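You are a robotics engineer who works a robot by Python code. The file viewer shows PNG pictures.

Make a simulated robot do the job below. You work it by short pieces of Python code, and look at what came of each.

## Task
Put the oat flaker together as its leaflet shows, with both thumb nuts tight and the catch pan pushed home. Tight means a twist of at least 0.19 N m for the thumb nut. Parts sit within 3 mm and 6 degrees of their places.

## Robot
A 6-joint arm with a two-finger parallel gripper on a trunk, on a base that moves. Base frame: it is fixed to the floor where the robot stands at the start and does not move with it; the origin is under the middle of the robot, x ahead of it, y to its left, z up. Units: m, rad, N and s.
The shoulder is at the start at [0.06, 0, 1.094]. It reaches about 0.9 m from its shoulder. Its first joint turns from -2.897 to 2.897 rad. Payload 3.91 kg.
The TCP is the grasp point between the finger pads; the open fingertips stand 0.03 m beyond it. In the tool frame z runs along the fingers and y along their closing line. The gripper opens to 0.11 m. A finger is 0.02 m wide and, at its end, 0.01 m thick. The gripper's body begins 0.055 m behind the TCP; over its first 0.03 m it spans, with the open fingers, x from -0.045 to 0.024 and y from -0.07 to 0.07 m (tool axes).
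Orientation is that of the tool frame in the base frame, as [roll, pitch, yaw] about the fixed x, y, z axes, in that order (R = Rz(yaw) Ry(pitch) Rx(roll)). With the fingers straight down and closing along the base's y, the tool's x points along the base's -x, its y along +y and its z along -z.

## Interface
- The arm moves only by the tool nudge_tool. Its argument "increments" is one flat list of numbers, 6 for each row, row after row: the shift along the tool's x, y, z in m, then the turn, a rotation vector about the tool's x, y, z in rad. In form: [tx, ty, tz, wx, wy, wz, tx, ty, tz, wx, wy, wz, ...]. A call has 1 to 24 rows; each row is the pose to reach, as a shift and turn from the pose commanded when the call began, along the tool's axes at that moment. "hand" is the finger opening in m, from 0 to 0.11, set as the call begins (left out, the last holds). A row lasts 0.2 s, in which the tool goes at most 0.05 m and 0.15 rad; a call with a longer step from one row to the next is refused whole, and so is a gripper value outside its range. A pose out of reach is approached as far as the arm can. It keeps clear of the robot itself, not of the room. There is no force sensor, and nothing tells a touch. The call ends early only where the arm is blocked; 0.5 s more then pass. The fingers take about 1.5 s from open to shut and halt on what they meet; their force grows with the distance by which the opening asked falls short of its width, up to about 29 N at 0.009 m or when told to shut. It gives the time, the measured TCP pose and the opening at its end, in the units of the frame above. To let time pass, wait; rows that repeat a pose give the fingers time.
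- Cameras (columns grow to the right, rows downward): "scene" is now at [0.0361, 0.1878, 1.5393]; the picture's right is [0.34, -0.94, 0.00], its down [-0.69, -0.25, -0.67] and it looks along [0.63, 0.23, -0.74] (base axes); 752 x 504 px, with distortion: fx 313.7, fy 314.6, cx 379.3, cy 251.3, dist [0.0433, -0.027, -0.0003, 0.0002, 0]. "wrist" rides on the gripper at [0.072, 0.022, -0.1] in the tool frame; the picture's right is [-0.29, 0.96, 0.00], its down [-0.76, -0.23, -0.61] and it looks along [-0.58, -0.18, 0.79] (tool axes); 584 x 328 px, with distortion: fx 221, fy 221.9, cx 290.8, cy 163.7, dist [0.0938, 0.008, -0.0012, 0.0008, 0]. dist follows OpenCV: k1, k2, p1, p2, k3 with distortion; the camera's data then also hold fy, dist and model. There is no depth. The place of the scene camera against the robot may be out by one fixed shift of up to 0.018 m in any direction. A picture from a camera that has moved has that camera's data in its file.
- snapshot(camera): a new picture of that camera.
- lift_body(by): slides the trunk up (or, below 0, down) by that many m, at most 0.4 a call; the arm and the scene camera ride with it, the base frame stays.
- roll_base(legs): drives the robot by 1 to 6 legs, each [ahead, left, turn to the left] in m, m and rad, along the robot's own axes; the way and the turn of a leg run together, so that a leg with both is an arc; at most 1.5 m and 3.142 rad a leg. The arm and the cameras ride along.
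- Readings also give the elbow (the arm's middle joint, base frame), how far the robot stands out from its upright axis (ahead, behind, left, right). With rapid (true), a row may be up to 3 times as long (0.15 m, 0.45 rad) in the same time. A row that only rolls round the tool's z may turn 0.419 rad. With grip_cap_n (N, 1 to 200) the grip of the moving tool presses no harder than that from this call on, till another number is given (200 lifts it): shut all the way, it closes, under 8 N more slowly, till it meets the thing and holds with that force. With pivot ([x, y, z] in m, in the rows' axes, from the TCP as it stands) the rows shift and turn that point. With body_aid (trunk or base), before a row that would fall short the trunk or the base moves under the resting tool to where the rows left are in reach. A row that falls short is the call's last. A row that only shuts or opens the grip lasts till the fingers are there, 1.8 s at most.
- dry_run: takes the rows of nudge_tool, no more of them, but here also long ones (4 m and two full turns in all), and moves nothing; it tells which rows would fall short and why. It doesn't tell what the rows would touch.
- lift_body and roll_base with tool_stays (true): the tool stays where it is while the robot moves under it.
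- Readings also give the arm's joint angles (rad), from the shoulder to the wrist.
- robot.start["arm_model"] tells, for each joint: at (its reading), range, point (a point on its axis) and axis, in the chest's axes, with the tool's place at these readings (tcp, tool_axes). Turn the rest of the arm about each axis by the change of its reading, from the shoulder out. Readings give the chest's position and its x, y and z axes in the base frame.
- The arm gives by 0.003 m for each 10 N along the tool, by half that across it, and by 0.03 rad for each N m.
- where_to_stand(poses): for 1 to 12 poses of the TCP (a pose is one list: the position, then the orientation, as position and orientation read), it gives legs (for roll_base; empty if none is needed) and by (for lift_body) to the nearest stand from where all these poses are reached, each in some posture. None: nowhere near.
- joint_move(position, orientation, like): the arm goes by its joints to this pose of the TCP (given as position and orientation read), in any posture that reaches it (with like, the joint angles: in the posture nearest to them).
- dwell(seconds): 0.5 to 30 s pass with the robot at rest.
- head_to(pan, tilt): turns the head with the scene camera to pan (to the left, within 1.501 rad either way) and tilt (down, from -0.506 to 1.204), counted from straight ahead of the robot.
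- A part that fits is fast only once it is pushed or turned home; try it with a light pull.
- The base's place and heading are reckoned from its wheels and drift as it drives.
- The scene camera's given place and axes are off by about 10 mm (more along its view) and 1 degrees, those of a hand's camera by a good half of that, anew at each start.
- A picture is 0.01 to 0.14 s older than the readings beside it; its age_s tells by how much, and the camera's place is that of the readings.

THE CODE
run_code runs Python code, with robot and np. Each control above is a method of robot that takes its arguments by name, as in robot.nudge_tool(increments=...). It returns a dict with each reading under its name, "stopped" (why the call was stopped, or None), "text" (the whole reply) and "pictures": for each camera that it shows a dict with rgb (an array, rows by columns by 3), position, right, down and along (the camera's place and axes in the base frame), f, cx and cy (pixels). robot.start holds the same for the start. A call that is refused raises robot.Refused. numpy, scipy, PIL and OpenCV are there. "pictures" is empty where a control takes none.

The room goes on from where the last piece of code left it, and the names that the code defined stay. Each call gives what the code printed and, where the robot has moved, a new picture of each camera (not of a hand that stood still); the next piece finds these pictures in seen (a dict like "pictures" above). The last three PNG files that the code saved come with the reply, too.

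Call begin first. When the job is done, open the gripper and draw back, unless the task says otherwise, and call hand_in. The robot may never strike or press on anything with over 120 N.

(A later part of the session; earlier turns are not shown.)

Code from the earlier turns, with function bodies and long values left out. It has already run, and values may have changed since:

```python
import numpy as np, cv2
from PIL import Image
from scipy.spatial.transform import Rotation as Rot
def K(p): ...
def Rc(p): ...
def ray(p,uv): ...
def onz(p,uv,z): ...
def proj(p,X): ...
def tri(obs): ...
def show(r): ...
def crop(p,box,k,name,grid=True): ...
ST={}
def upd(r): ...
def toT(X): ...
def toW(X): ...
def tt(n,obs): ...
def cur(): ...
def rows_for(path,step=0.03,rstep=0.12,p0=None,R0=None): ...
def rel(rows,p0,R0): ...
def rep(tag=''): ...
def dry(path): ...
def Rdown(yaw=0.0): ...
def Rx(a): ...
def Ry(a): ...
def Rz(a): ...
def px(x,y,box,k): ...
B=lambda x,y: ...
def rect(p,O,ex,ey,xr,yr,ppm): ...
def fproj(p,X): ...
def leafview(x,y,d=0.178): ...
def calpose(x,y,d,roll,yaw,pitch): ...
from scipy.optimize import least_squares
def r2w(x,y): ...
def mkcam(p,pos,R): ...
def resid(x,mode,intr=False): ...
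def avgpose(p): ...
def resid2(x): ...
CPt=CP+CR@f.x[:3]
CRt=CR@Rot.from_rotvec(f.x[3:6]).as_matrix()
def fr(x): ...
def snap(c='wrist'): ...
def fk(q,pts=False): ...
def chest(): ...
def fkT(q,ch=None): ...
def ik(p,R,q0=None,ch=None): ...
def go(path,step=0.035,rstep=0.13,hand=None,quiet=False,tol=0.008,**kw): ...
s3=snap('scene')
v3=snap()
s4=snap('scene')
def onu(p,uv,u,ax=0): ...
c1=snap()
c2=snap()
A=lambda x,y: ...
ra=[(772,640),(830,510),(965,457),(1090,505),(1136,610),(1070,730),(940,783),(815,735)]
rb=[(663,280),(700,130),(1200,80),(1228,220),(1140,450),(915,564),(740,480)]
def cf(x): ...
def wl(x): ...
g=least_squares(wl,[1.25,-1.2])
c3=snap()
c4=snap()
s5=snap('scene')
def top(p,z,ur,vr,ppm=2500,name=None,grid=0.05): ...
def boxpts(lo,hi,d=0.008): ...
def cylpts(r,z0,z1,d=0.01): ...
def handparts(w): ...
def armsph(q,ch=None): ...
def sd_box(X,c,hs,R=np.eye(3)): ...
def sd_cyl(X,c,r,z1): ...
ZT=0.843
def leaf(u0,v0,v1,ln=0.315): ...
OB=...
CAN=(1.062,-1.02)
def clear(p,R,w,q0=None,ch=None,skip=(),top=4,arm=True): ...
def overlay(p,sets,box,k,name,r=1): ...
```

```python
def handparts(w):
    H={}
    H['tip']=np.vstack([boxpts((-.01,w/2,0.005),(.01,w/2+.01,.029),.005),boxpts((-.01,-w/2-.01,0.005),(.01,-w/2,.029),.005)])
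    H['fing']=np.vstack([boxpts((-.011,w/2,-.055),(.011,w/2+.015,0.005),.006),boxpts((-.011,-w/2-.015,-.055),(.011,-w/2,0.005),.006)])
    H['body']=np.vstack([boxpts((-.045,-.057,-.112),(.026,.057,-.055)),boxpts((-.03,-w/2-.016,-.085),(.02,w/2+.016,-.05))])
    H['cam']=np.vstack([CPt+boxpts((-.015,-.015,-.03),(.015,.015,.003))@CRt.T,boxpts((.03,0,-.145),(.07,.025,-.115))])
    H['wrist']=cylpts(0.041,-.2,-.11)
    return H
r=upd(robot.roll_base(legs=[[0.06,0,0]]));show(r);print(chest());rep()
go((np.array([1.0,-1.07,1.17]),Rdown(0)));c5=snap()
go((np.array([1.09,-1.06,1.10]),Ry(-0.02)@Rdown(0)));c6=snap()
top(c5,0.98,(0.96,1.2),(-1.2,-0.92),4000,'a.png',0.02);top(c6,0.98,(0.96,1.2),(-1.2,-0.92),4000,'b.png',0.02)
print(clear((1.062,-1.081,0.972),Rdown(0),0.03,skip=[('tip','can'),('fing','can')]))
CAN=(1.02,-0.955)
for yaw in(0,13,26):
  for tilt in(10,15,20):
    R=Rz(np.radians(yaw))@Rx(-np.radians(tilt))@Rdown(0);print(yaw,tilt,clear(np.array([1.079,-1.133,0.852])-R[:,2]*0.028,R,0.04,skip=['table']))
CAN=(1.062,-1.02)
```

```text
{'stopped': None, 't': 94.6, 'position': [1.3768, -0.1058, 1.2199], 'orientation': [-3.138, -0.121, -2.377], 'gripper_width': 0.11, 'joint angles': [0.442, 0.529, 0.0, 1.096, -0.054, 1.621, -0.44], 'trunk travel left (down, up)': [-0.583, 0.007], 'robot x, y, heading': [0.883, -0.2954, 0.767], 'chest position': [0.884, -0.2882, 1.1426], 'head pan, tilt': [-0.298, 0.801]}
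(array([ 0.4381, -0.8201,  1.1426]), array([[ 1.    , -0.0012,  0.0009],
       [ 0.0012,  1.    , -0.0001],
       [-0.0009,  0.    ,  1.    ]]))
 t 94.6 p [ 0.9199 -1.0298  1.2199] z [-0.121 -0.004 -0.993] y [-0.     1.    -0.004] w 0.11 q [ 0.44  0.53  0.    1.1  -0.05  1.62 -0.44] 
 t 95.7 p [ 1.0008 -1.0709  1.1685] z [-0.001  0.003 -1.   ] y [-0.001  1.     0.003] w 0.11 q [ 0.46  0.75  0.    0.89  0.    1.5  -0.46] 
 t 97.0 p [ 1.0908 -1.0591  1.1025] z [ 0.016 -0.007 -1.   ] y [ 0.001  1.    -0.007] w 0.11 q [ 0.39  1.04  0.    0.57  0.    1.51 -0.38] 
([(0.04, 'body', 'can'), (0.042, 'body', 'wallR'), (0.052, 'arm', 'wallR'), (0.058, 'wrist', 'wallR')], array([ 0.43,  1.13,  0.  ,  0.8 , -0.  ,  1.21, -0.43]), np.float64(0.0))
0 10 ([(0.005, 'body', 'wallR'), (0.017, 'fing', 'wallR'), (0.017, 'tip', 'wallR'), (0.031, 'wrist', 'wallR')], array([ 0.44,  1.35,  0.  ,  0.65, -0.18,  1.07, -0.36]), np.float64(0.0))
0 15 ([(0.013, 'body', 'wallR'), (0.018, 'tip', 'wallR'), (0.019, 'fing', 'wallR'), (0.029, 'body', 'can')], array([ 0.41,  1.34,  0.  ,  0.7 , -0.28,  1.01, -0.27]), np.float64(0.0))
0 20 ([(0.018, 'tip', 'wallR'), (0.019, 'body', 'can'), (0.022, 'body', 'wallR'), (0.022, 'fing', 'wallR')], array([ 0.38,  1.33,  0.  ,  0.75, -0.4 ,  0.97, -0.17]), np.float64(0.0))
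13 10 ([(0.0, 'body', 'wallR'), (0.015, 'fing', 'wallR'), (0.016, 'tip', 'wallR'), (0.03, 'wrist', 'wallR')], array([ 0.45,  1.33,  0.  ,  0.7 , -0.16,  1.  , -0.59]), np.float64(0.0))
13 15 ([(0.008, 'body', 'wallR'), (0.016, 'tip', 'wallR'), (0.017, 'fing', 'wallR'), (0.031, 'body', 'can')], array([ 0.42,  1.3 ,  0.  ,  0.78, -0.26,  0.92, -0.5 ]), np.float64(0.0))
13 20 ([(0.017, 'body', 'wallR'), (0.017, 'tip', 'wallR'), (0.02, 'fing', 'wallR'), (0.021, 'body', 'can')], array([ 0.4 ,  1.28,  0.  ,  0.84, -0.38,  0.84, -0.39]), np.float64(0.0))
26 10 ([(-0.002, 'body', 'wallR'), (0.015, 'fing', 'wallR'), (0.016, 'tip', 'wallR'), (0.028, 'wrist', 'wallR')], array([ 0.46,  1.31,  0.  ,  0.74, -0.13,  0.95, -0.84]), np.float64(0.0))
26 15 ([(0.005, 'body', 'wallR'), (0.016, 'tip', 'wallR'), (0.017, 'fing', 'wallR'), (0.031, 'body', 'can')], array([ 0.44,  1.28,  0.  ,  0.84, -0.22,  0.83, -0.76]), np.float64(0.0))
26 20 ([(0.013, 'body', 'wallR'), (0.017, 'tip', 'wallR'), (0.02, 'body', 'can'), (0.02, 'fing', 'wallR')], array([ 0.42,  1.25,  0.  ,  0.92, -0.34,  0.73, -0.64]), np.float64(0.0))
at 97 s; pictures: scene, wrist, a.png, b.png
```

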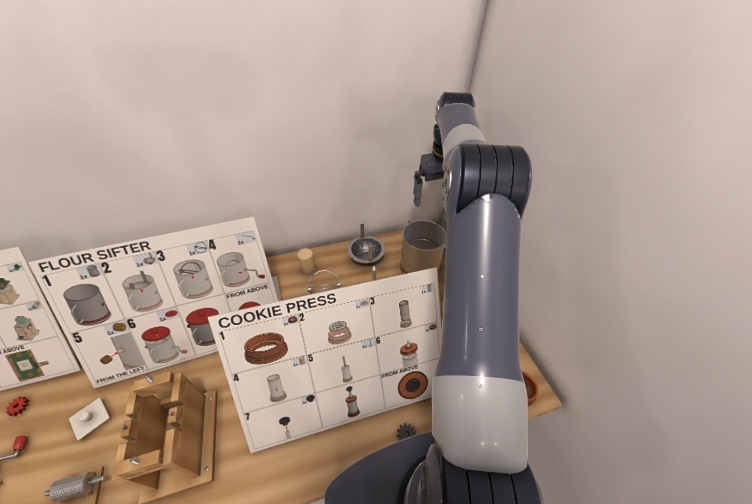

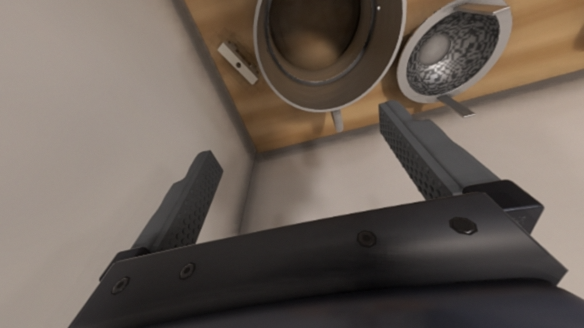

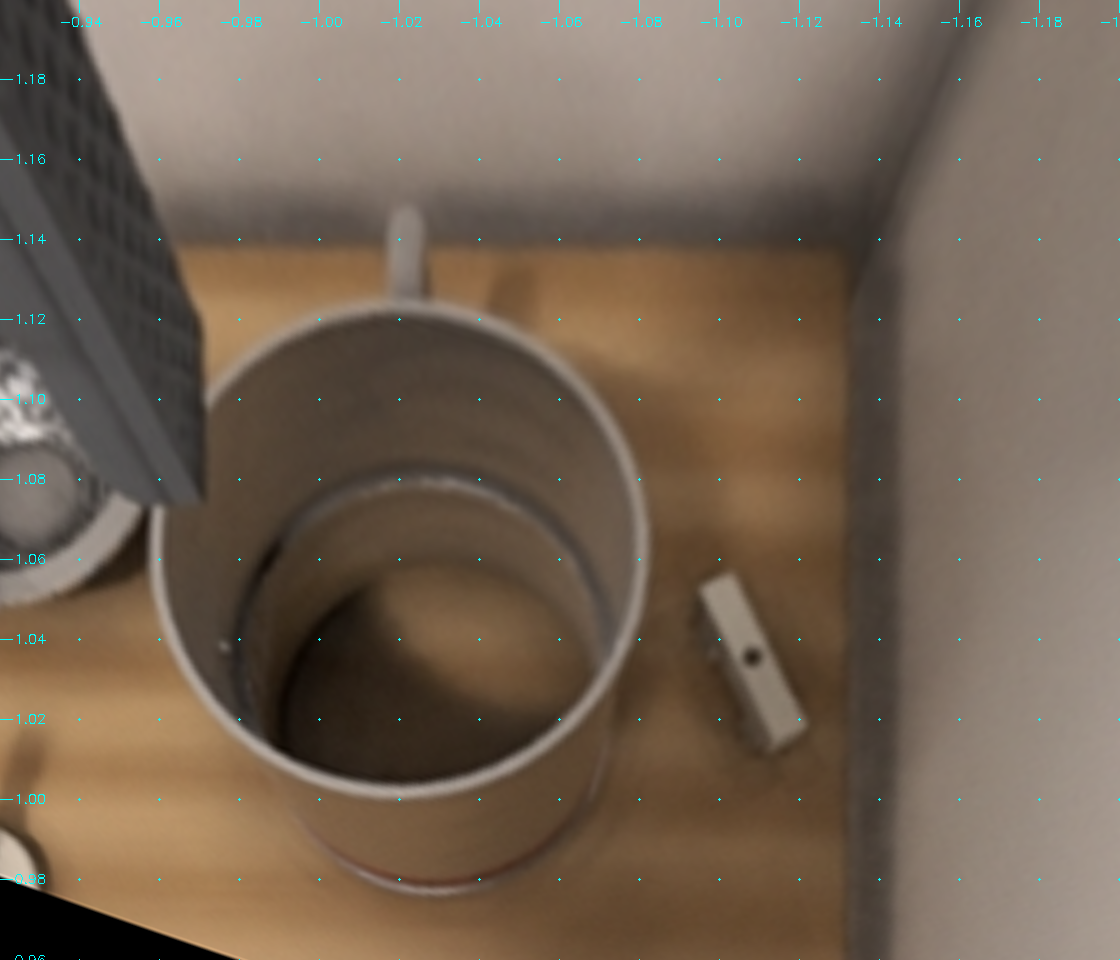

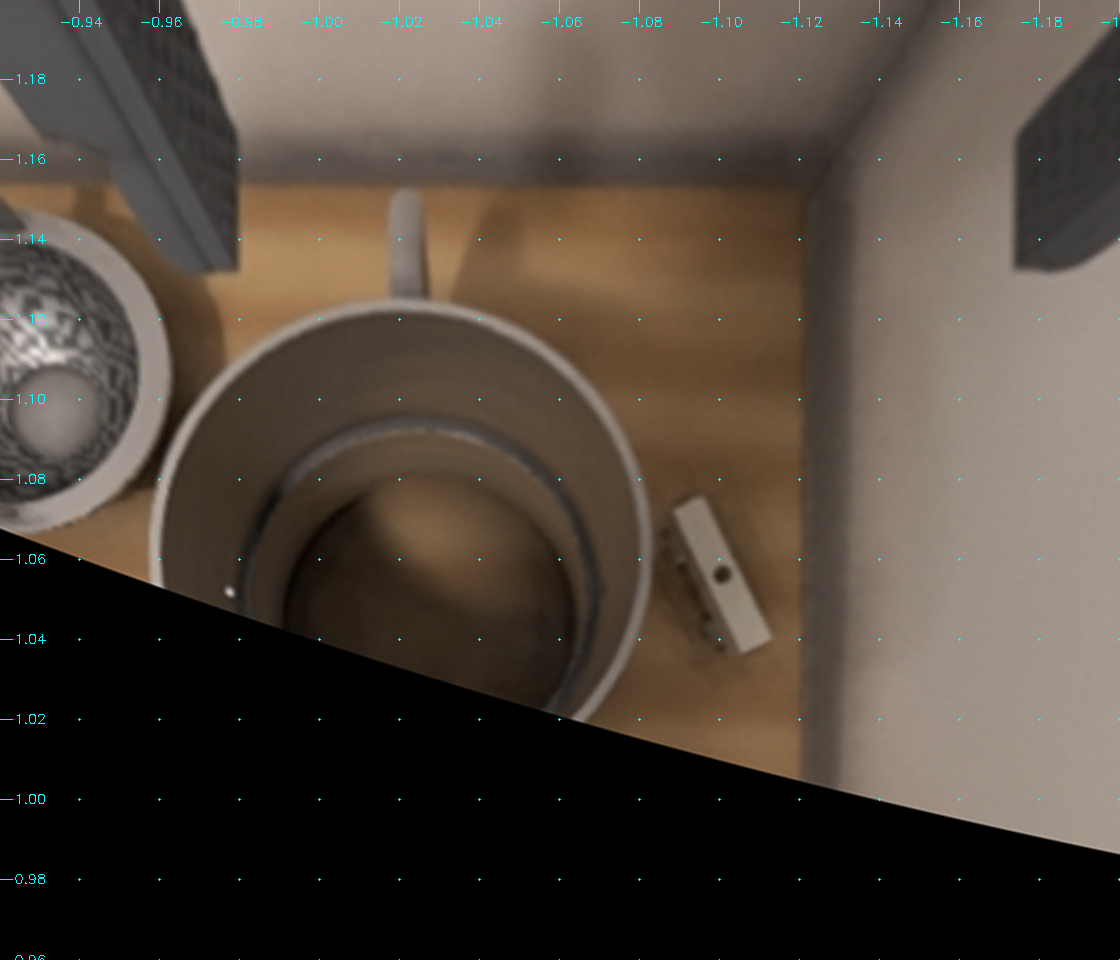

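```python
def tp(p,z,ur,vr,ppm,x,y): # pixel in top() picture -> pixel in p
    return tuple(fproj(p,np.array([ur[1]-y/ppm,vr[1]-x/ppm,z]))[0])
G=lambda p,x,y:(p,tp(p,0.98,(0.96,1.2),(-1.2,-0.92),4000,x,y))
for n,ua,ub in [('hole',(752,657),(722,575)),('a',(699,588),(674,509)),('b',(731,571),(703,496)),('c',(807,725),(772,638)),('d',(772,752),(741,654)),('corner',(846,247),(805,187))]:
    print(n,tri([G(c5,*ua),G(c6,*ub)]))
def hold(n=1,hand=None,**kw):
    if hand is not None: kw['hand']=hand
    return upd(robot.nudge_tool(increments=[0.]*6*n,**kw))
def fine(p,R,n=2,tol=0.0007,**kw):
    for i in range(n):
        pp,RR=cur()
        if np.linalg.norm(pp-p)<tol and Rot.from_matrix(RR.T@R).magnitude()<0.004: break
        go((np.array(p,float),R),quiet=True,**kw)
    rep()
go((np.array([1.0625,-1.0805,1.04]),Rdown(0)),hand=0.03);hold(3)
k1=snap()
go((np.array([1.0625,-1.0805,0.972]),Rdown(0)),step=0.015);k2=snap()
crop(k1,(150,40,450,260),4,'a.png')
```

```text
hole (array([ 1.0759, -1.1297,  0.8762]), [array([-0.2,  0.2]), array([ 0.3, -0.3])])
a (array([ 1.1008, -1.1124,  0.8733]), [array([-0.3,  0.3]), array([ 0.4, -0.5])])
b (array([ 1.1046, -1.1223,  0.8776]), [array([-0.2,  0.2]), array([ 0.3, -0.3])])
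c (array([ 1.0528, -1.1484,  0.8759]), [array([-0.2,  0.2]), array([ 0.2, -0.3])])
d (array([ 1.0478, -1.1401,  0.863 ]), [array([-0.5,  0.5]), array([ 0.7, -0.8])])
corner (array([ 1.2307, -1.1675,  0.8566]), [array([-0.2,  0.4]), array([ 0.2, -0.5])])
 t 98.1 p [ 1.0614 -1.0811  1.0378] z [ 0.009  0.007 -1.   ] y [0.    1.    0.007] w 0.0298 q [ 0.44  1.04  0.    0.77  0.01  1.33 -0.44] 
 t 100.4 p [ 1.0637 -1.0824  0.9727] z [-0.007  0.001 -1.   ] y [0.001 1.    0.001] w 0.0298 q [ 0.44  1.13  0.    0.79 -0.    1.22 -0.43]
at 100 s; pictures: scene, wrist, a.png
```

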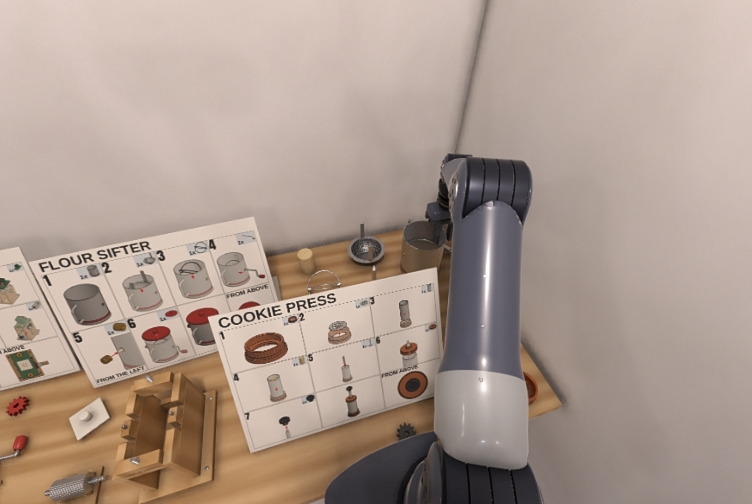

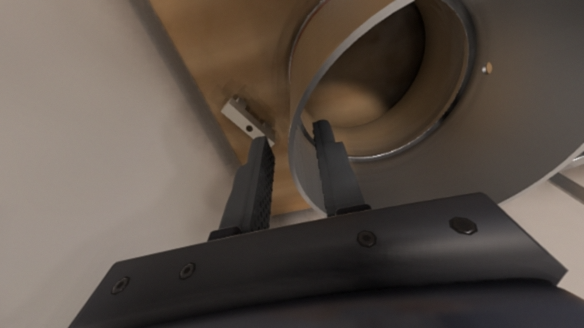

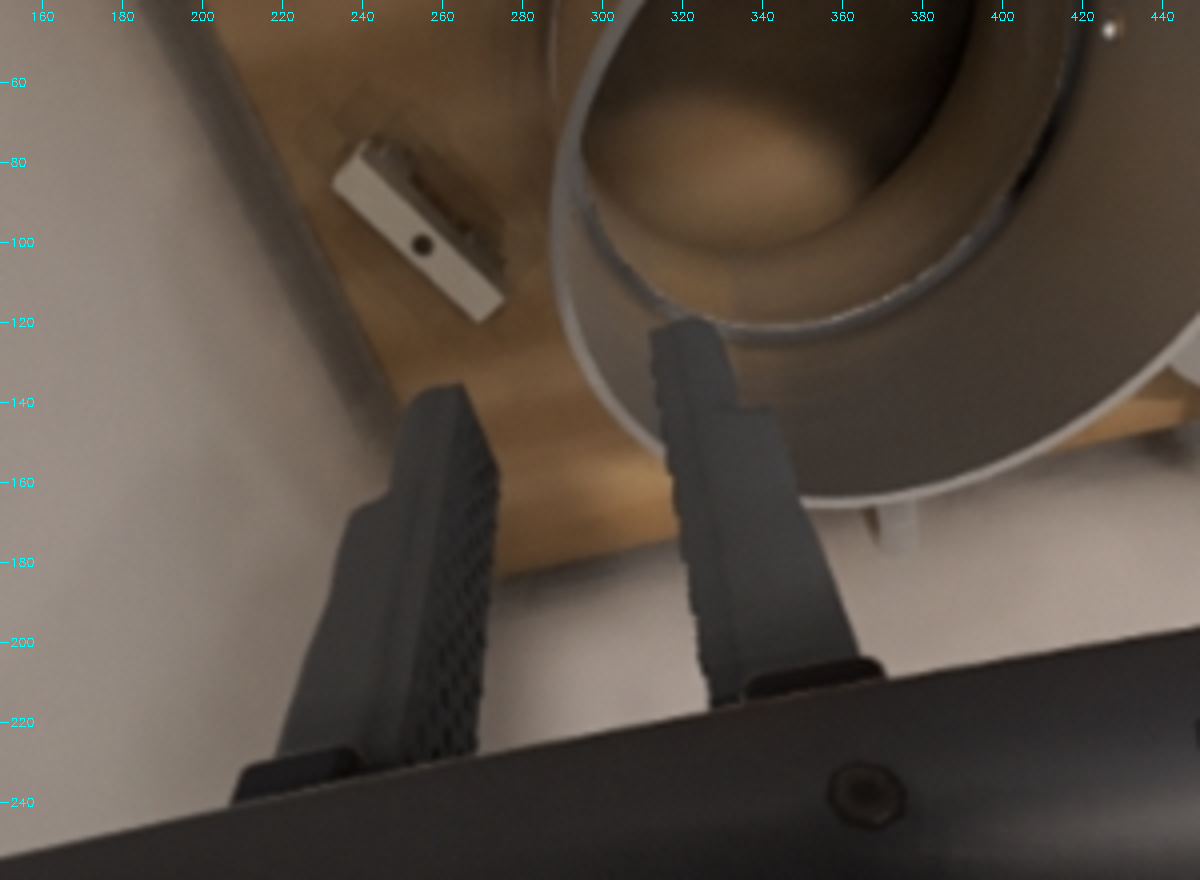

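```python
CMD={}
def sync(): CMD['p'],CMD['R']=cur()
def go(path,step=0.035,rstep=0.13,hand=None,quiet=False,tol=0.008,alpha=0.25,**kw):
    if isinstance(path,tuple): path=[path]
    p0,R0=CMD['p'],CMD['R'];rows=rows_for(path,step,rstep,p0,R0)
    while rows:
        ch,rows=rows[:24],rows[24:]
        if hand is not None: kw['hand']=hand
        r=upd(robot.nudge_tool(increments=rel(ch,p0,R0),**kw))
        p0,R0=ch[-1];p,R=cur();CMD['p'],CMD['R']=p0,R0
        if r['stopped'] or np.linalg.norm(p-p0)>tol or Rot.from_matrix(R.T@R0).magnitude()>max(0.06,tol*8):
            rep('SHORT');print(r['text']);sync();raise RuntimeError('short')
    CMD['p']=p0+alpha*(p-p0);CMD['R']=R0@Rot.from_rotvec(alpha*Rot.from_matrix(R0.T@R).as_rotvec()).as_matrix()
    ST['e']=p-p0;ST['er']=Rot.from_matrix(R@R0.T).as_rotvec()
    if not quiet: rep('e(mm)%s er(mrad)%s'%(np.round(ST['e']*1000,1),np.round(ST['er']*1000).astype(int)))
    return r
def mv(d,R=None,**kw):
    kw.setdefault('alpha',0)
    return go((CMD['p']+np.array(d,float),CMD['R'] if R is None else R),**kw)
def grip(w,cap=None):
    kw={} if cap is None else {'grip_cap_n':cap}
    r=upd(robot.nudge_tool(increments=[0.]*6,hand=w,**kw));r=upd(robot.nudge_tool(increments=[0.]*12));print('grip',r['gripper_width'],r['stopped']);return r
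sync();go((np.array([1.0625,-1.0805,0.972]),Rdown(0)))
grip(0.0)
mv([0,0,0.007],step=0.004);k3=snap()
```

```text
e(mm)[-1.6  1.3  0. ] er(mrad)[-3 -2  0] t 101.0 p [ 1.0609 -1.0792  0.972 ] z [ 0.002 -0.003 -1.   ] y [ 0.     1.    -0.003] w 0.0298 q [ 0.43  1.12  0.    0.82 -0.    1.2  -0.43] 
grip 0.0022 None
e(mm)[-0.2  0.6 -0.1] er(mrad)[-5 -2  1] t 103.1 p [ 1.0619 -1.0796  0.9789] z [ 0.002 -0.006 -1.   ] y [-0.001  1.    -0.006] w 0.0022 q [ 0.43  1.11  0.    0.82 -0.    1.21 -0.43]
at 103 s; pictures: scene, wrist
```

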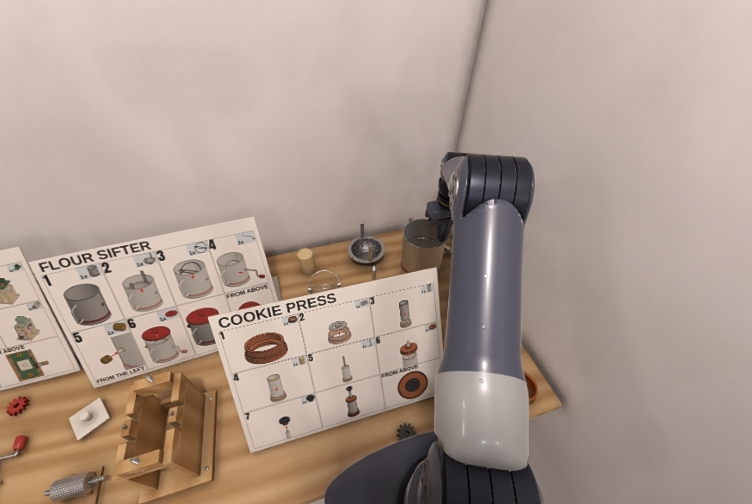

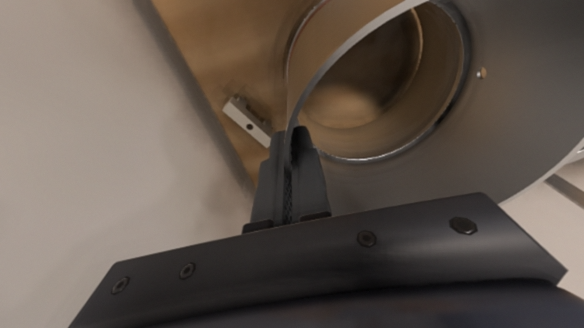

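```python
mv([-0.02,0.015,0],step=0.008);mv([-0.02,0.05,0],step=0.008)
mv([0,0,-0.007],step=0.003);k4=snap()
CANGRIP=CMD['p'].copy()
grip(0.03);mv([0,0,0.07],step=0.02)
go((np.array([1.06,-1.09,1.05]),Rdown(0)));k5=snap()
CAN=(1.0225,-0.955)
top(k5,0.872,(0.96,1.2),(-1.2,-0.92),4000,'a.png',0.02)
```

```text
e(mm)[-1.7  2.9  0.3] er(mrad)[-1 -1 -1] t 104.3 p [ 1.0404 -1.0623  0.9793] z [ 0.002 -0.002 -1.   ] y [ 0.001  1.    -0.002] w 0.0022 q [ 0.42  1.04  0.    0.96  0.    1.14 -0.42] 
e(mm)[-2.4  1.9  0.3] er(mrad)[-1 -3 -1] t 105.9 p [ 1.0197 -1.0133  0.9793] z [ 0.004 -0.002 -1.   ] y [ 0.001  1.    -0.002] w 0.0022 q [ 0.36  0.95  0.    1.14  0.    1.04 -0.36] 
e(mm)[-2.3  1.5  1.1] er(mrad)[ 1 -2 -1] t 106.9 p [ 1.0198 -1.0137  0.9731] z [ 0.002  0.001 -1.   ] y [0.001 1.    0.001] w 0.0022 q [ 0.36  0.96  0.    1.14  0.    1.03 -0.36] 
grip 0.0302 None
e(mm)[-2.8  2.2  0. ] er(mrad)[ 1 -2 -1] t 109.5 p [ 1.0193 -1.0129  1.042 ] z [ 0.002  0.001 -1.   ] y [0.001 1.    0.001] w 0.0302 q [ 0.36  0.86  0.    1.1   0.    1.18 -0.36] 
e(mm)[-2.8  2.2  0.8] er(mrad)[ 1 -2 -1] t 111.3 p [ 1.0572 -1.0878  1.0508] z [ 0.002  0.001 -1.   ] y [0.001 1.    0.001] w 0.0302 q [ 0.45  1.03  0.    0.75  0.    1.36 -0.45]
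at 111 s; pictures: scene, wrist, a.png
```

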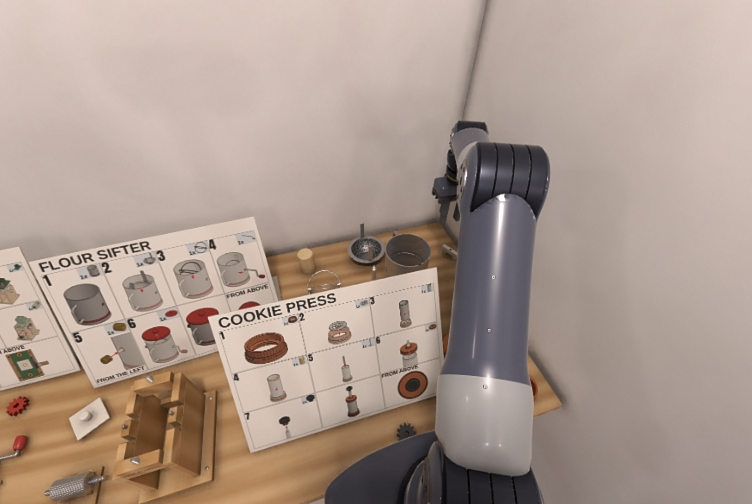

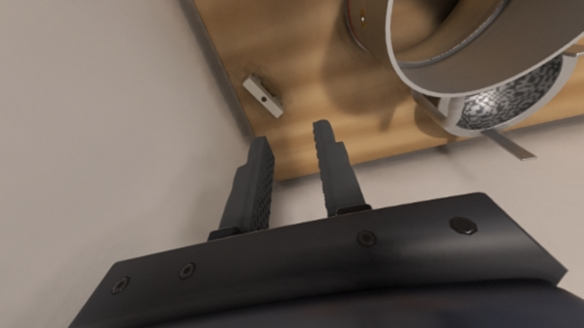

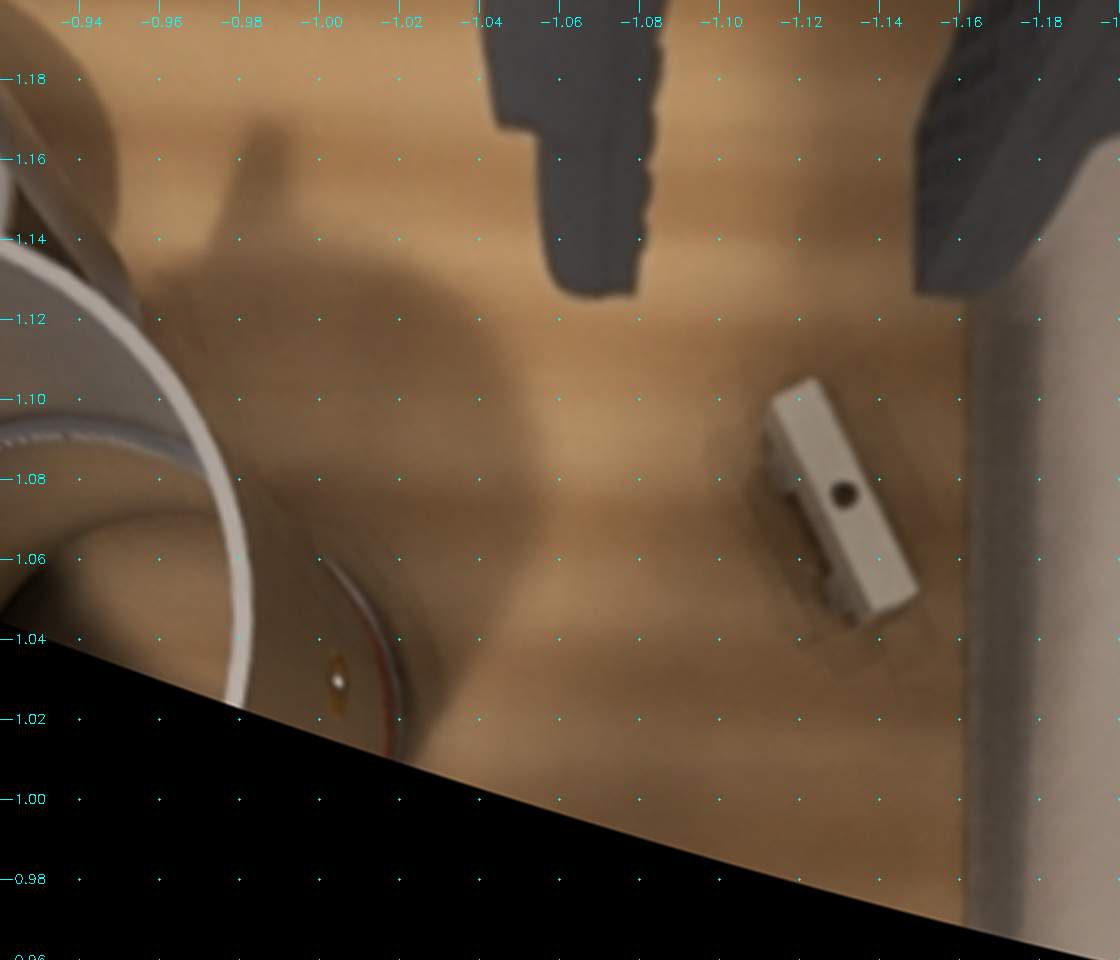

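```python
CAN=(1.021,-0.953)
Rg=Rz(np.radians(20))@Rx(-np.radians(17))@Rdown(0)
tipc=np.array([1.076,-1.1345,0.860]);pg=tipc-Rg[:,2]*0.028
for d in([0,0.0,0],[0,0.008,0.03],[0,0.01,0.06],[0,0.015,0.12]): print(clear(pg+d,Rg,0.034,top=5))
go([(np.array([1.07,-1.10,1.02]),Rg),(pg+[0,0.008,0.04],Rg)],hand=0.034,step=0.02,alpha=0.8);k6=snap()
top(k6,0.872,(1.0,1.16),(-1.2,-1.06),6000,'a.png',0.02)
```

```text
([(0.008, 'body', 'wallR'), (0.008, 'tip', 'table'), (0.018, 'tip', 'wallR'), (0.019, 'fing', 'wallR'), (0.03, 'body', 'can')], array([ 0.43,  1.26,  0.  ,  0.86, -0.29,  0.83, -0.6 ]), np.float64(0.0))
([(0.016, 'body', 'wallR'), (0.026, 'tip', 'wallR'), (0.027, 'fing', 'wallR'), (0.029, 'body', 'can'), (0.038, 'tip', 'table')], array([ 0.41,  1.19,  0.  ,  0.89, -0.28,  0.87, -0.6 ]), np.float64(0.0))
([(0.018, 'body', 'wallR'), (0.028, 'tip', 'wallR'), (0.029, 'fing', 'wallR'), (0.036, 'body', 'can'), (0.054, 'wrist', 'wallR')], array([ 0.41,  1.14,  0.  ,  0.9 , -0.27,  0.91, -0.61]), np.float64(0.0))
([(0.023, 'body', 'wallR'), (0.033, 'tip', 'wallR'), (0.034, 'fing', 'wallR'), (0.059, 'wrist', 'wallR'), (0.069, 'body', 'can')], array([ 0.4 ,  1.04,  0.  ,  0.89, -0.25,  1.01, -0.64]), np.float64(0.0))
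e(mm)[-1.1  1.4  0.7] er(mrad)[-5 -2  2] t 113.6 p [ 1.0721 -1.1174  0.9275] z [ 0.102 -0.279 -0.955] y [-0.328  0.897 -0.297] w 0.0346 q [ 0.41  1.17  0.    0.91 -0.28  0.87 -0.6 ]
at 114 s; pictures: scene, wrist, a.png
```

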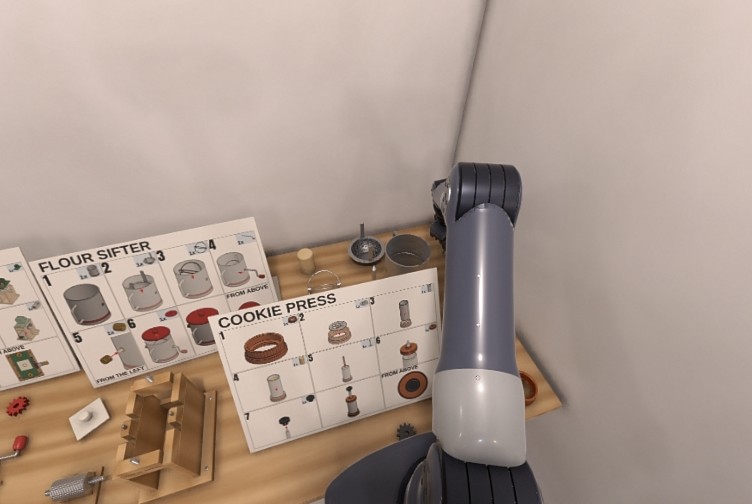

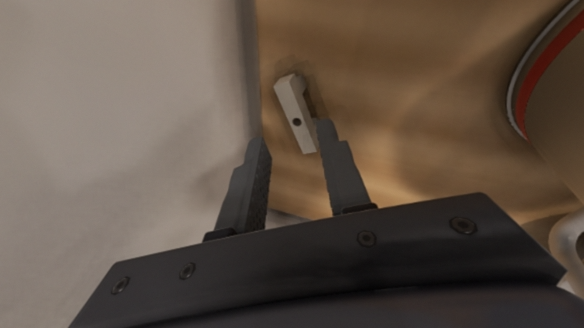

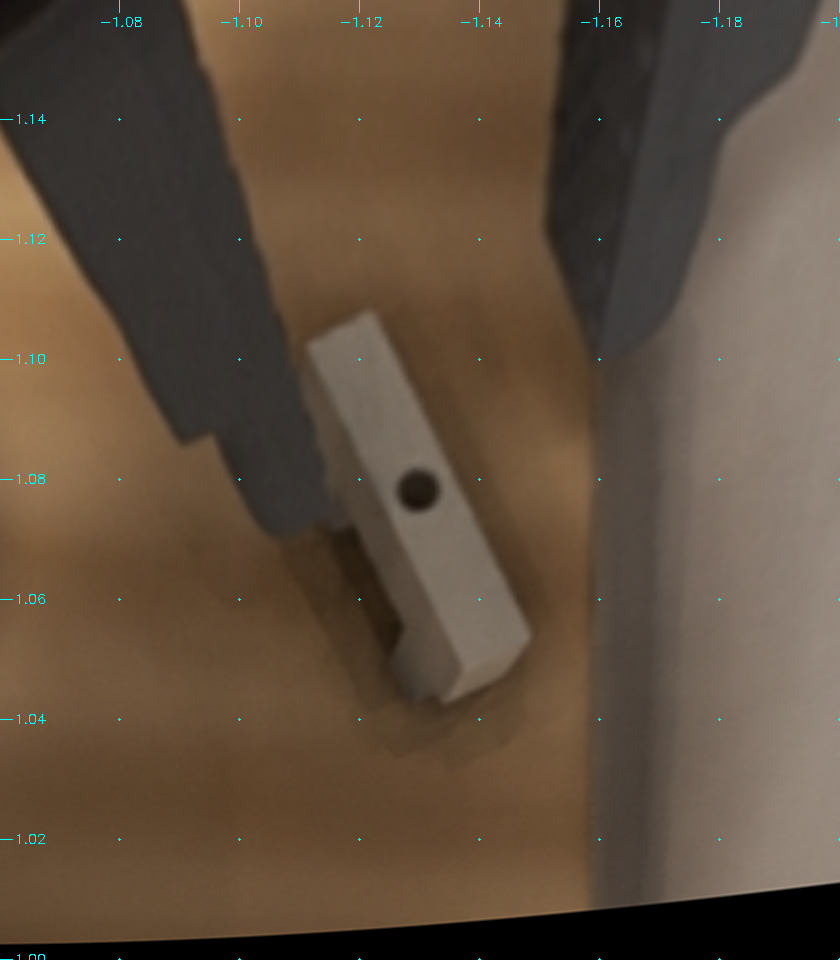

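```python
tipc=np.array([1.078,-1.1325,0.860]);pg=tipc-Rg[:,2]*0.028
go((pg,Rg),step=0.008,alpha=0)
k7=snap()
grip(0.0,cap=12)
mv([0,0.008,0.03],step=0.008);k8=snap()
crop(k7,(200,60,400,220),5,'a.png');crop(k8,(200,60,400,220),5,'b.png')
```

```text
e(mm)[-0.6 -0.8  0.2] er(mrad)[-5 -2  2] t 115.1 p [ 1.0746 -1.1256  0.887 ] z [ 0.102 -0.279 -0.955] y [-0.328  0.897 -0.297] w 0.034 q [ 0.42  1.26  0.    0.86 -0.29  0.83 -0.59] 
grip 0.0111 None
e(mm)[0.2 1.4 0.3] er(mrad)[-5 -2  2] t 118.4 p [ 1.0754 -1.1154  0.9171] z [ 0.102 -0.279 -0.955] y [-0.328  0.897 -0.297] w 0.0111 q [ 0.41  1.19  0.    0.9  -0.28  0.86 -0.59]
at 118 s; pictures: scene, wrist, a.png, b.png
```

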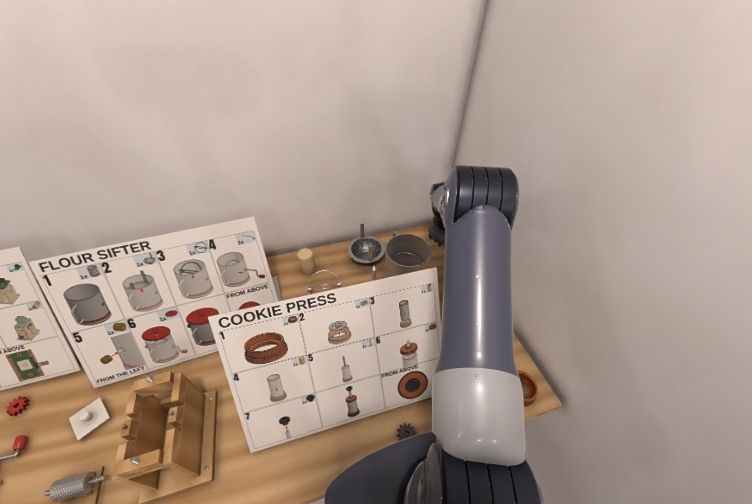

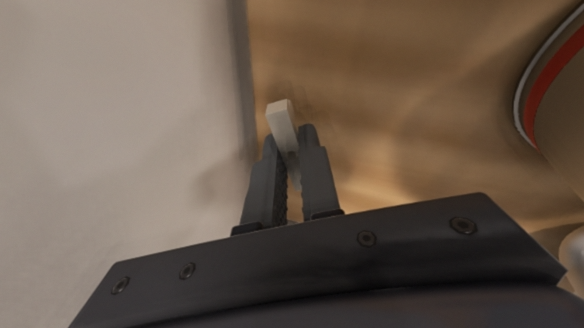

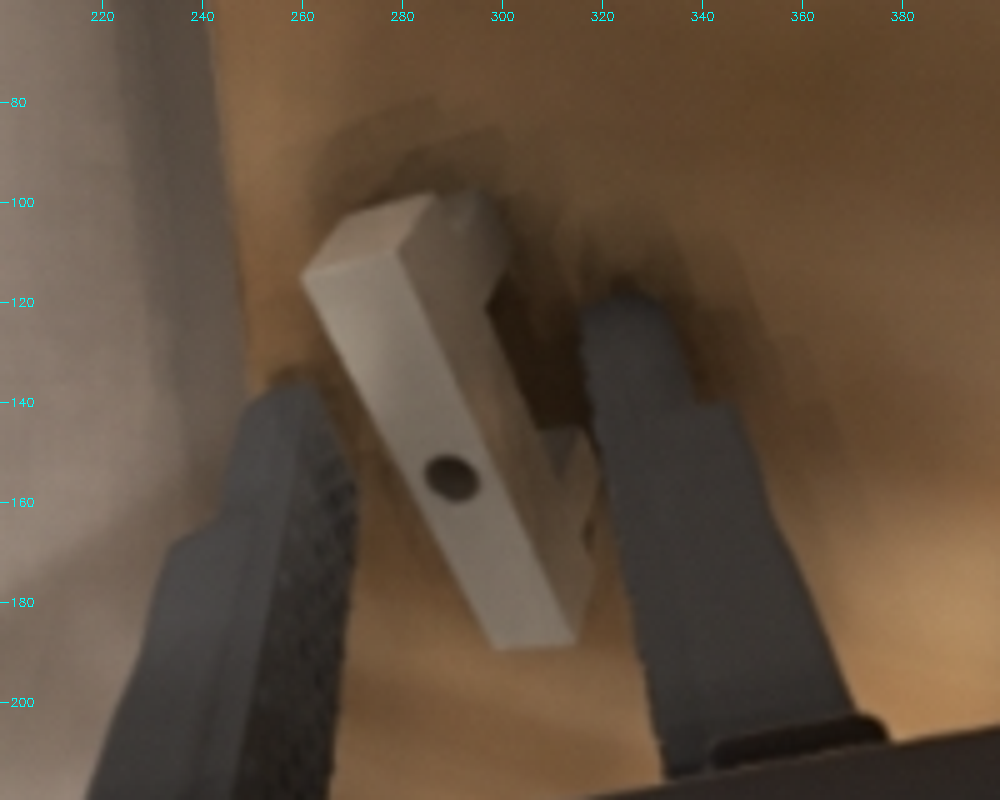

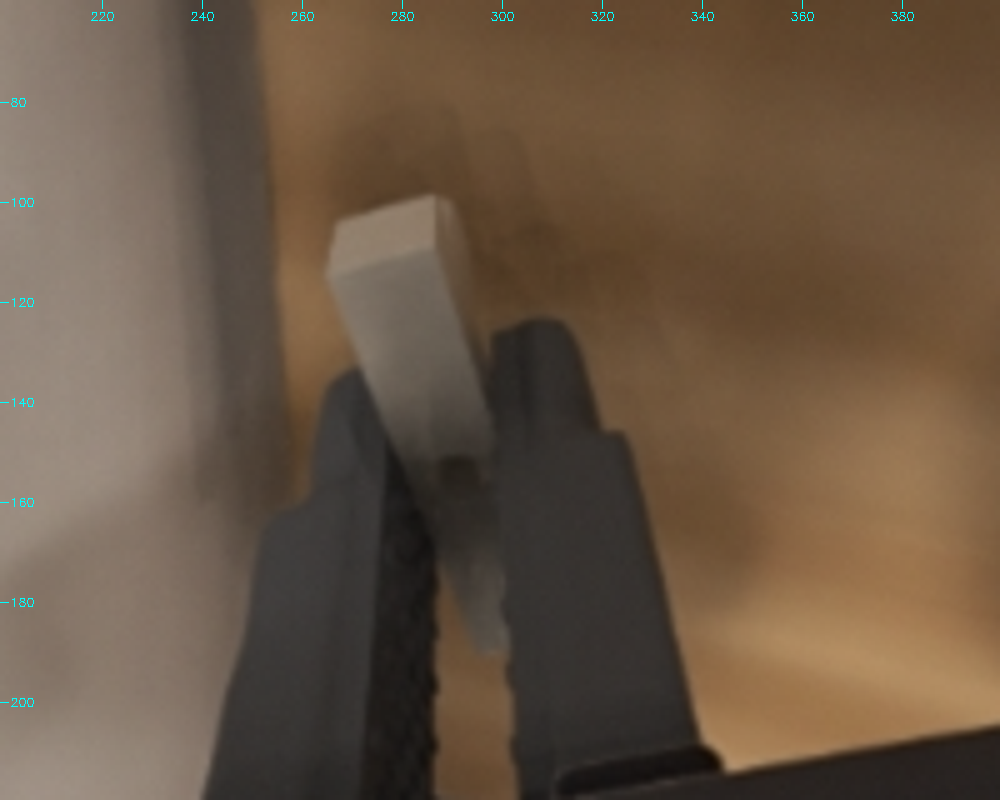

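```python
go([(np.array([1.07,-1.09,1.02]),Rg),(np.array([1.0,-1.05,1.2]),Rdown(0))],step=0.025)
B=lambda x,y:px(x,y,(200,60),5)
hole=tri([(k7,B(452,479)),(k6,(297,121.7)),(k1,px(422,245,(150,40),4)),G(c5,752,657),G(c6,722,575)]);print(hole)
zt=hole[0][2]
cs=[onz(k7,B(*u),zt) for u in [(302,277),(397,253),(577,644),(494,649)]];print(np.array(cs),[np.linalg.norm(cs[i]-cs[i-1]) for i in range(4)])
ex=(cs[2]-cs[1]+cs[3]-cs[0]);ex/=np.linalg.norm(ex);ey=np.cross([0,0,1],ex)
Image.fromarray(rect(k7,hole[0]+ey*0.006,ex,np.array([0,0,1.]),(-0.04,0.04),(-0.04,0.01),12000)).save('a.png')
```

```text
e(mm)[-0.7 -0.3  1.1] er(mrad)[ 5 -1  2] t 121.6 p [ 0.9993 -1.0503  1.2011] z [ 0.001  0.005 -1.   ] y [-0.002  1.     0.005] w 0.0111 q [ 0.43  0.71  0.    0.86  0.    1.57 -0.43] 
(array([ 1.0754, -1.1293,  0.8767]), [array([ 0.9, -0.1]), array([-1.6, -0. ]), array([0.3, 0.4]), array([-0.1,  0.1]), array([ 0.3, -0.7])])
[[ 1.052  -1.1479  0.8767]
 [ 1.0468 -1.1371  0.8767]
 [ 1.0993 -1.1116  0.8767]
 [ 1.1044 -1.1226  0.8767]] [np.float64(0.058233486851142935), np.float64(0.011919641472038407), np.float64(0.05826861942727384), np.float64(0.01215866331067508)]
at 122 s; pictures: scene, wrist, a.png
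```

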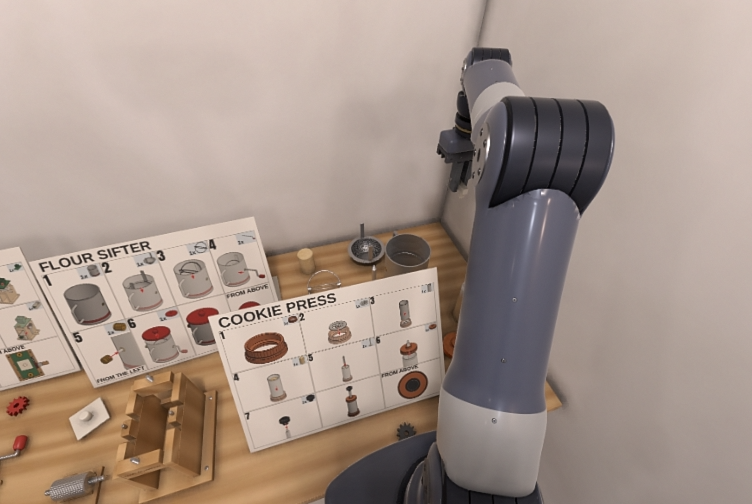

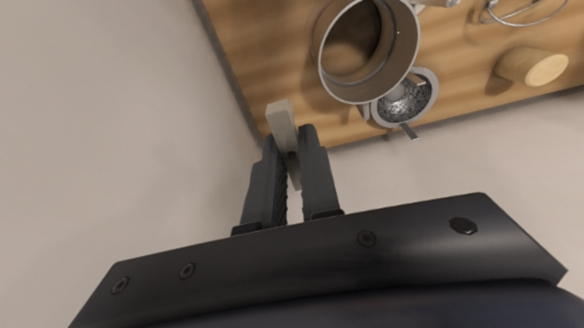

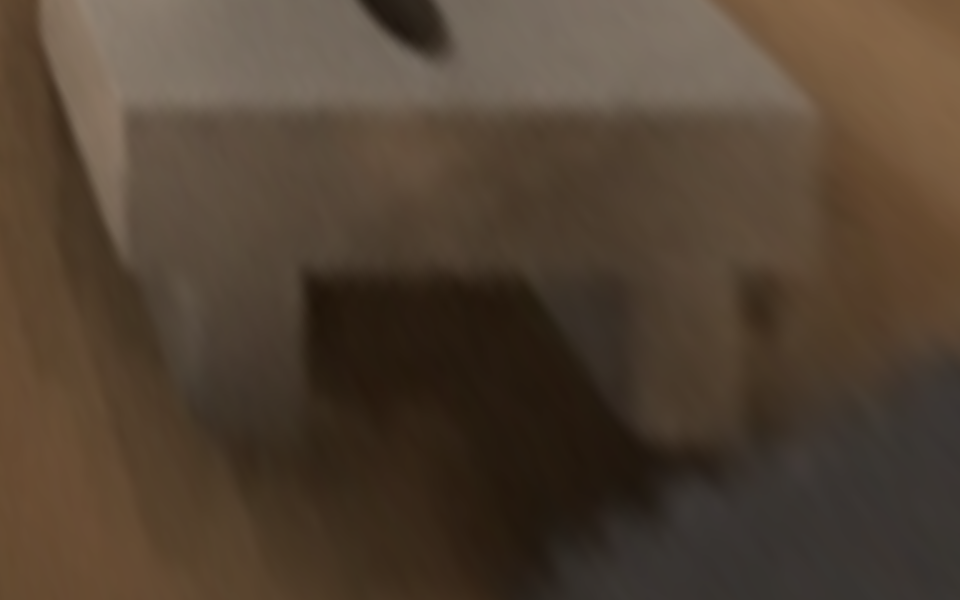

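```python
ZT=0.849
tc=mkcam(k8,CPt,CRt)
print([onu(tc,B(*u),y,1) for u,y in [((328,277),-0.006),((436,250),0.006),((338,221),-0.006),((434,196),0.006)]])
pS=np.array([0.648,-0.56,0.895])
for p in [(0.8,-0.8,1.22),(0.66,-0.6,1.2),(0.65,-0.56,1.0),pS]: print(clear(p,Rdown(0),0.03))
go([(np.array([0.8,-0.8,1.22]),Rdown(0)),(np.array([0.66,-0.6,1.2]),Rdown(0)),(np.array([0.65,-0.56,1.0]),Rdown(0))]);k9=snap()
top(k9,ZT,(0.56,0.80),(-0.72,-0.38),4000,'a.png',0.02)
```

```text
[array([ 0.03  , -0.006 ,  0.0104]), array([0.0303, 0.006 , 0.0087]), array([ 0.0303, -0.006 ,  0.0245]), array([0.0315, 0.006 , 0.0201])]
([(0.085, 'tip', 'cookie'), (0.106, 'fing', 'cookie'), (0.154, 'body', 'cookie'), (0.213, 'wrist', 'cookie')], array([-0.06,  0.02,  0.  ,  1.71, -0.  ,  1.41,  0.07]), np.float64(0.0))
([(0.186, 'tip', 'cookie'), (0.197, 'fing', 'cookie'), (0.203, 'body', 'cookie'), (0.224, 'tip', 'frame')], array([-0.93, -0.05,  0.  ,  1.83, -0.  ,  1.36,  0.94]), np.float64(0.0))
([(0.093, 'body', 'frame'), (0.095, 'tip', 'cookie'), (0.106, 'body', 'cookie'), (0.106, 'fing', 'cookie')], array([-1.04,  0.41,  0.  ,  2.07, -0.  ,  0.66,  1.04]), np.float64(0.0))
([(0.017, 'tip', 'table'), (0.041, 'fing', 'table'), (0.044, 'tip', 'cookie'), (0.055, 'fing', 'cookie')], array([-1.04,  0.75,  0.  ,  2.08, -0.  ,  0.31,  1.05]), np.float64(0.0))
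e(mm)[ 0.2 -0.5 -0.5] er(mrad)[ 3 -1  2] t 127.4 p [ 0.6502 -0.5605  0.9995] z [ 0.001  0.003 -1.   ] y [-0.002  1.     0.003] w 0.0111 q [-1.04  0.4   0.    2.07  0.    0.66  1.04]
at 127 s; pictures: scene, wrist, a.png
```

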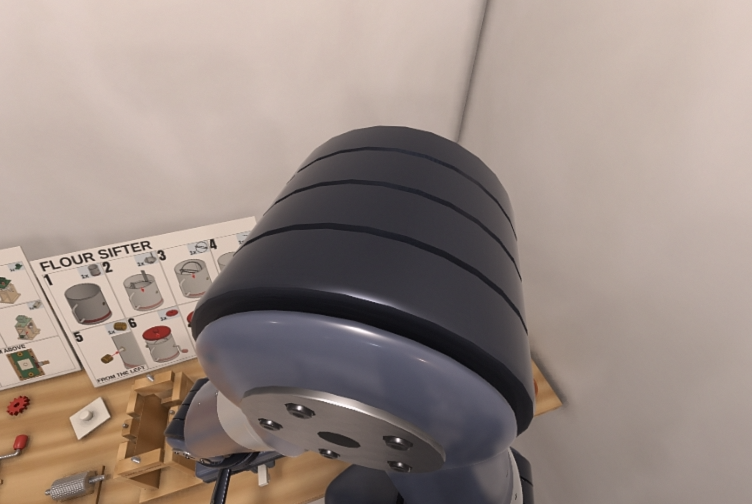

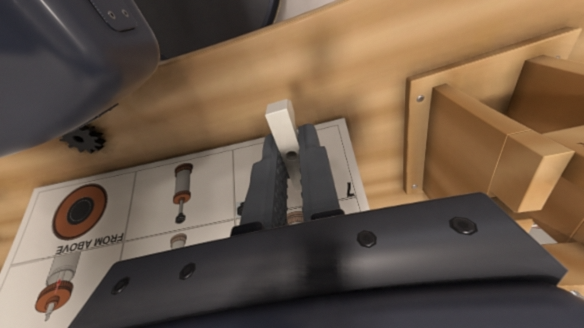

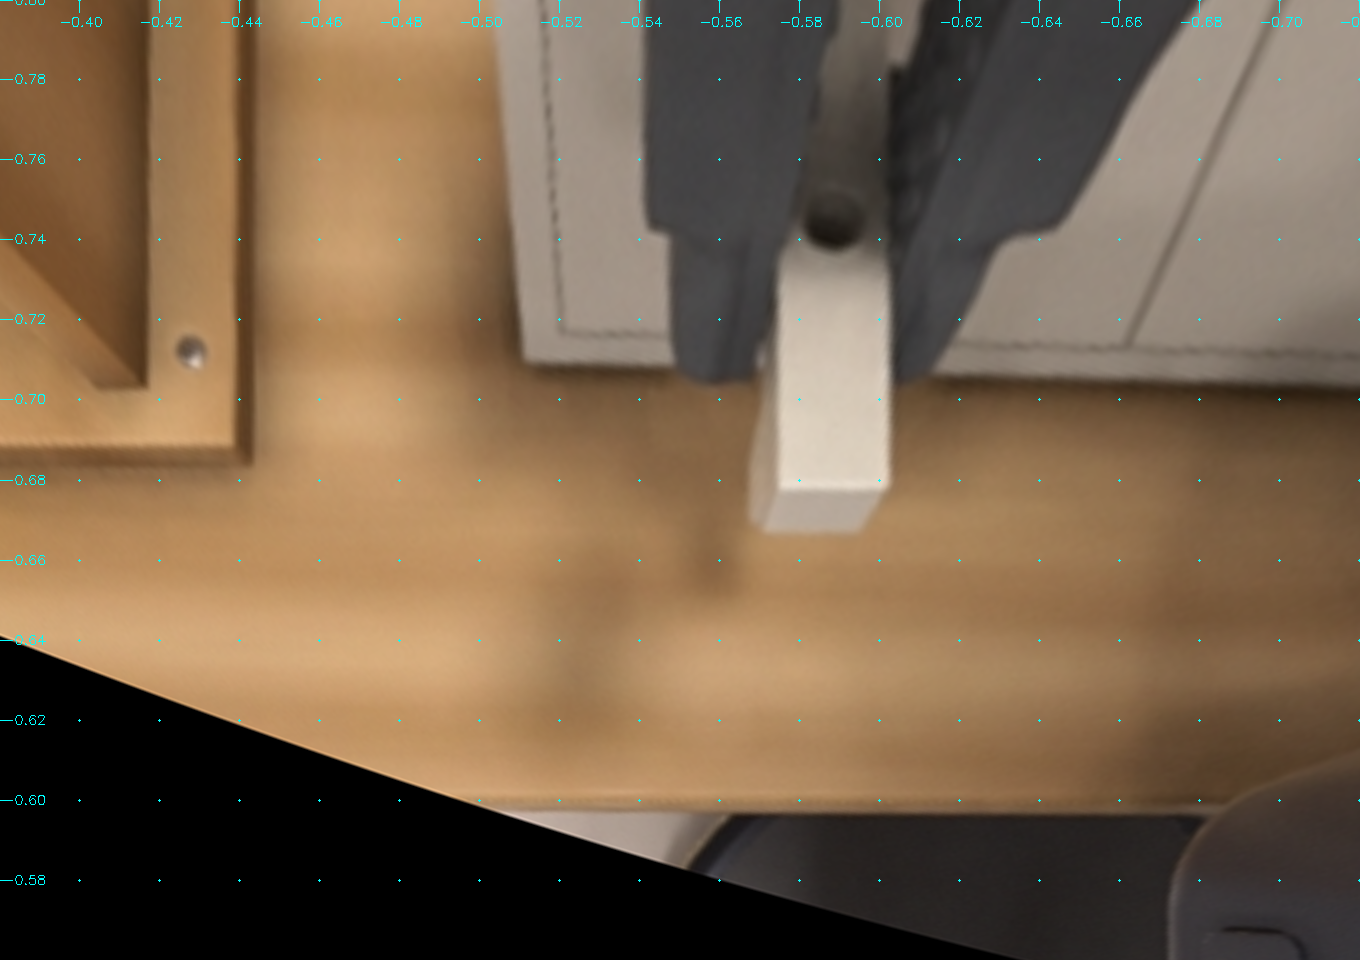

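```python
go((np.array([0.652,-0.55,0.90]),Rdown(0)),step=0.025)
go((np.array([0.652,-0.55,0.8865]),Rdown(0)),step=0.004,alpha=0);k10=snap()
grip(0.035);k11=snap();mv([0,0,0.08],step=0.02);k12=snap()
Image.fromarray(np.hstack([crop(k,(220,60,380,220),4,None) for k in(k10,k11)])).save('a.png')
```

```text
e(mm)[ 0.4  0.3 -0.4] er(mrad)[ 3 -1  2] t 128.9 p [ 0.6524 -0.5497  0.8996] z [ 0.001  0.003 -1.   ] y [-0.002  1.     0.003] w 0.0111 q [-1.05  0.74  0.    2.05  0.    0.34  1.05] 
e(mm)[ 0.3 -0.4  0.7] er(mrad)[ 3 -1  2] t 129.8 p [ 0.6523 -0.5504  0.8872] z [ 0.001  0.003 -1.   ] y [-0.002  1.     0.003] w 0.0111 q [-1.05  0.78  0.    2.05  0.    0.31  1.04] 
grip 0.0352 None
e(mm)[-0.3 -0.2 -1.5] er(mrad)[ 2 -2  4] t 132.3 p [ 0.6517 -0.5502  0.965 ] z [ 0.002  0.002 -1.   ] y [-0.004  1.     0.002] w 0.0352 q [-1.05  0.52  0.    2.06  0.    0.55  1.05]
at 132 s; pictures: scene, wrist, a.png
```

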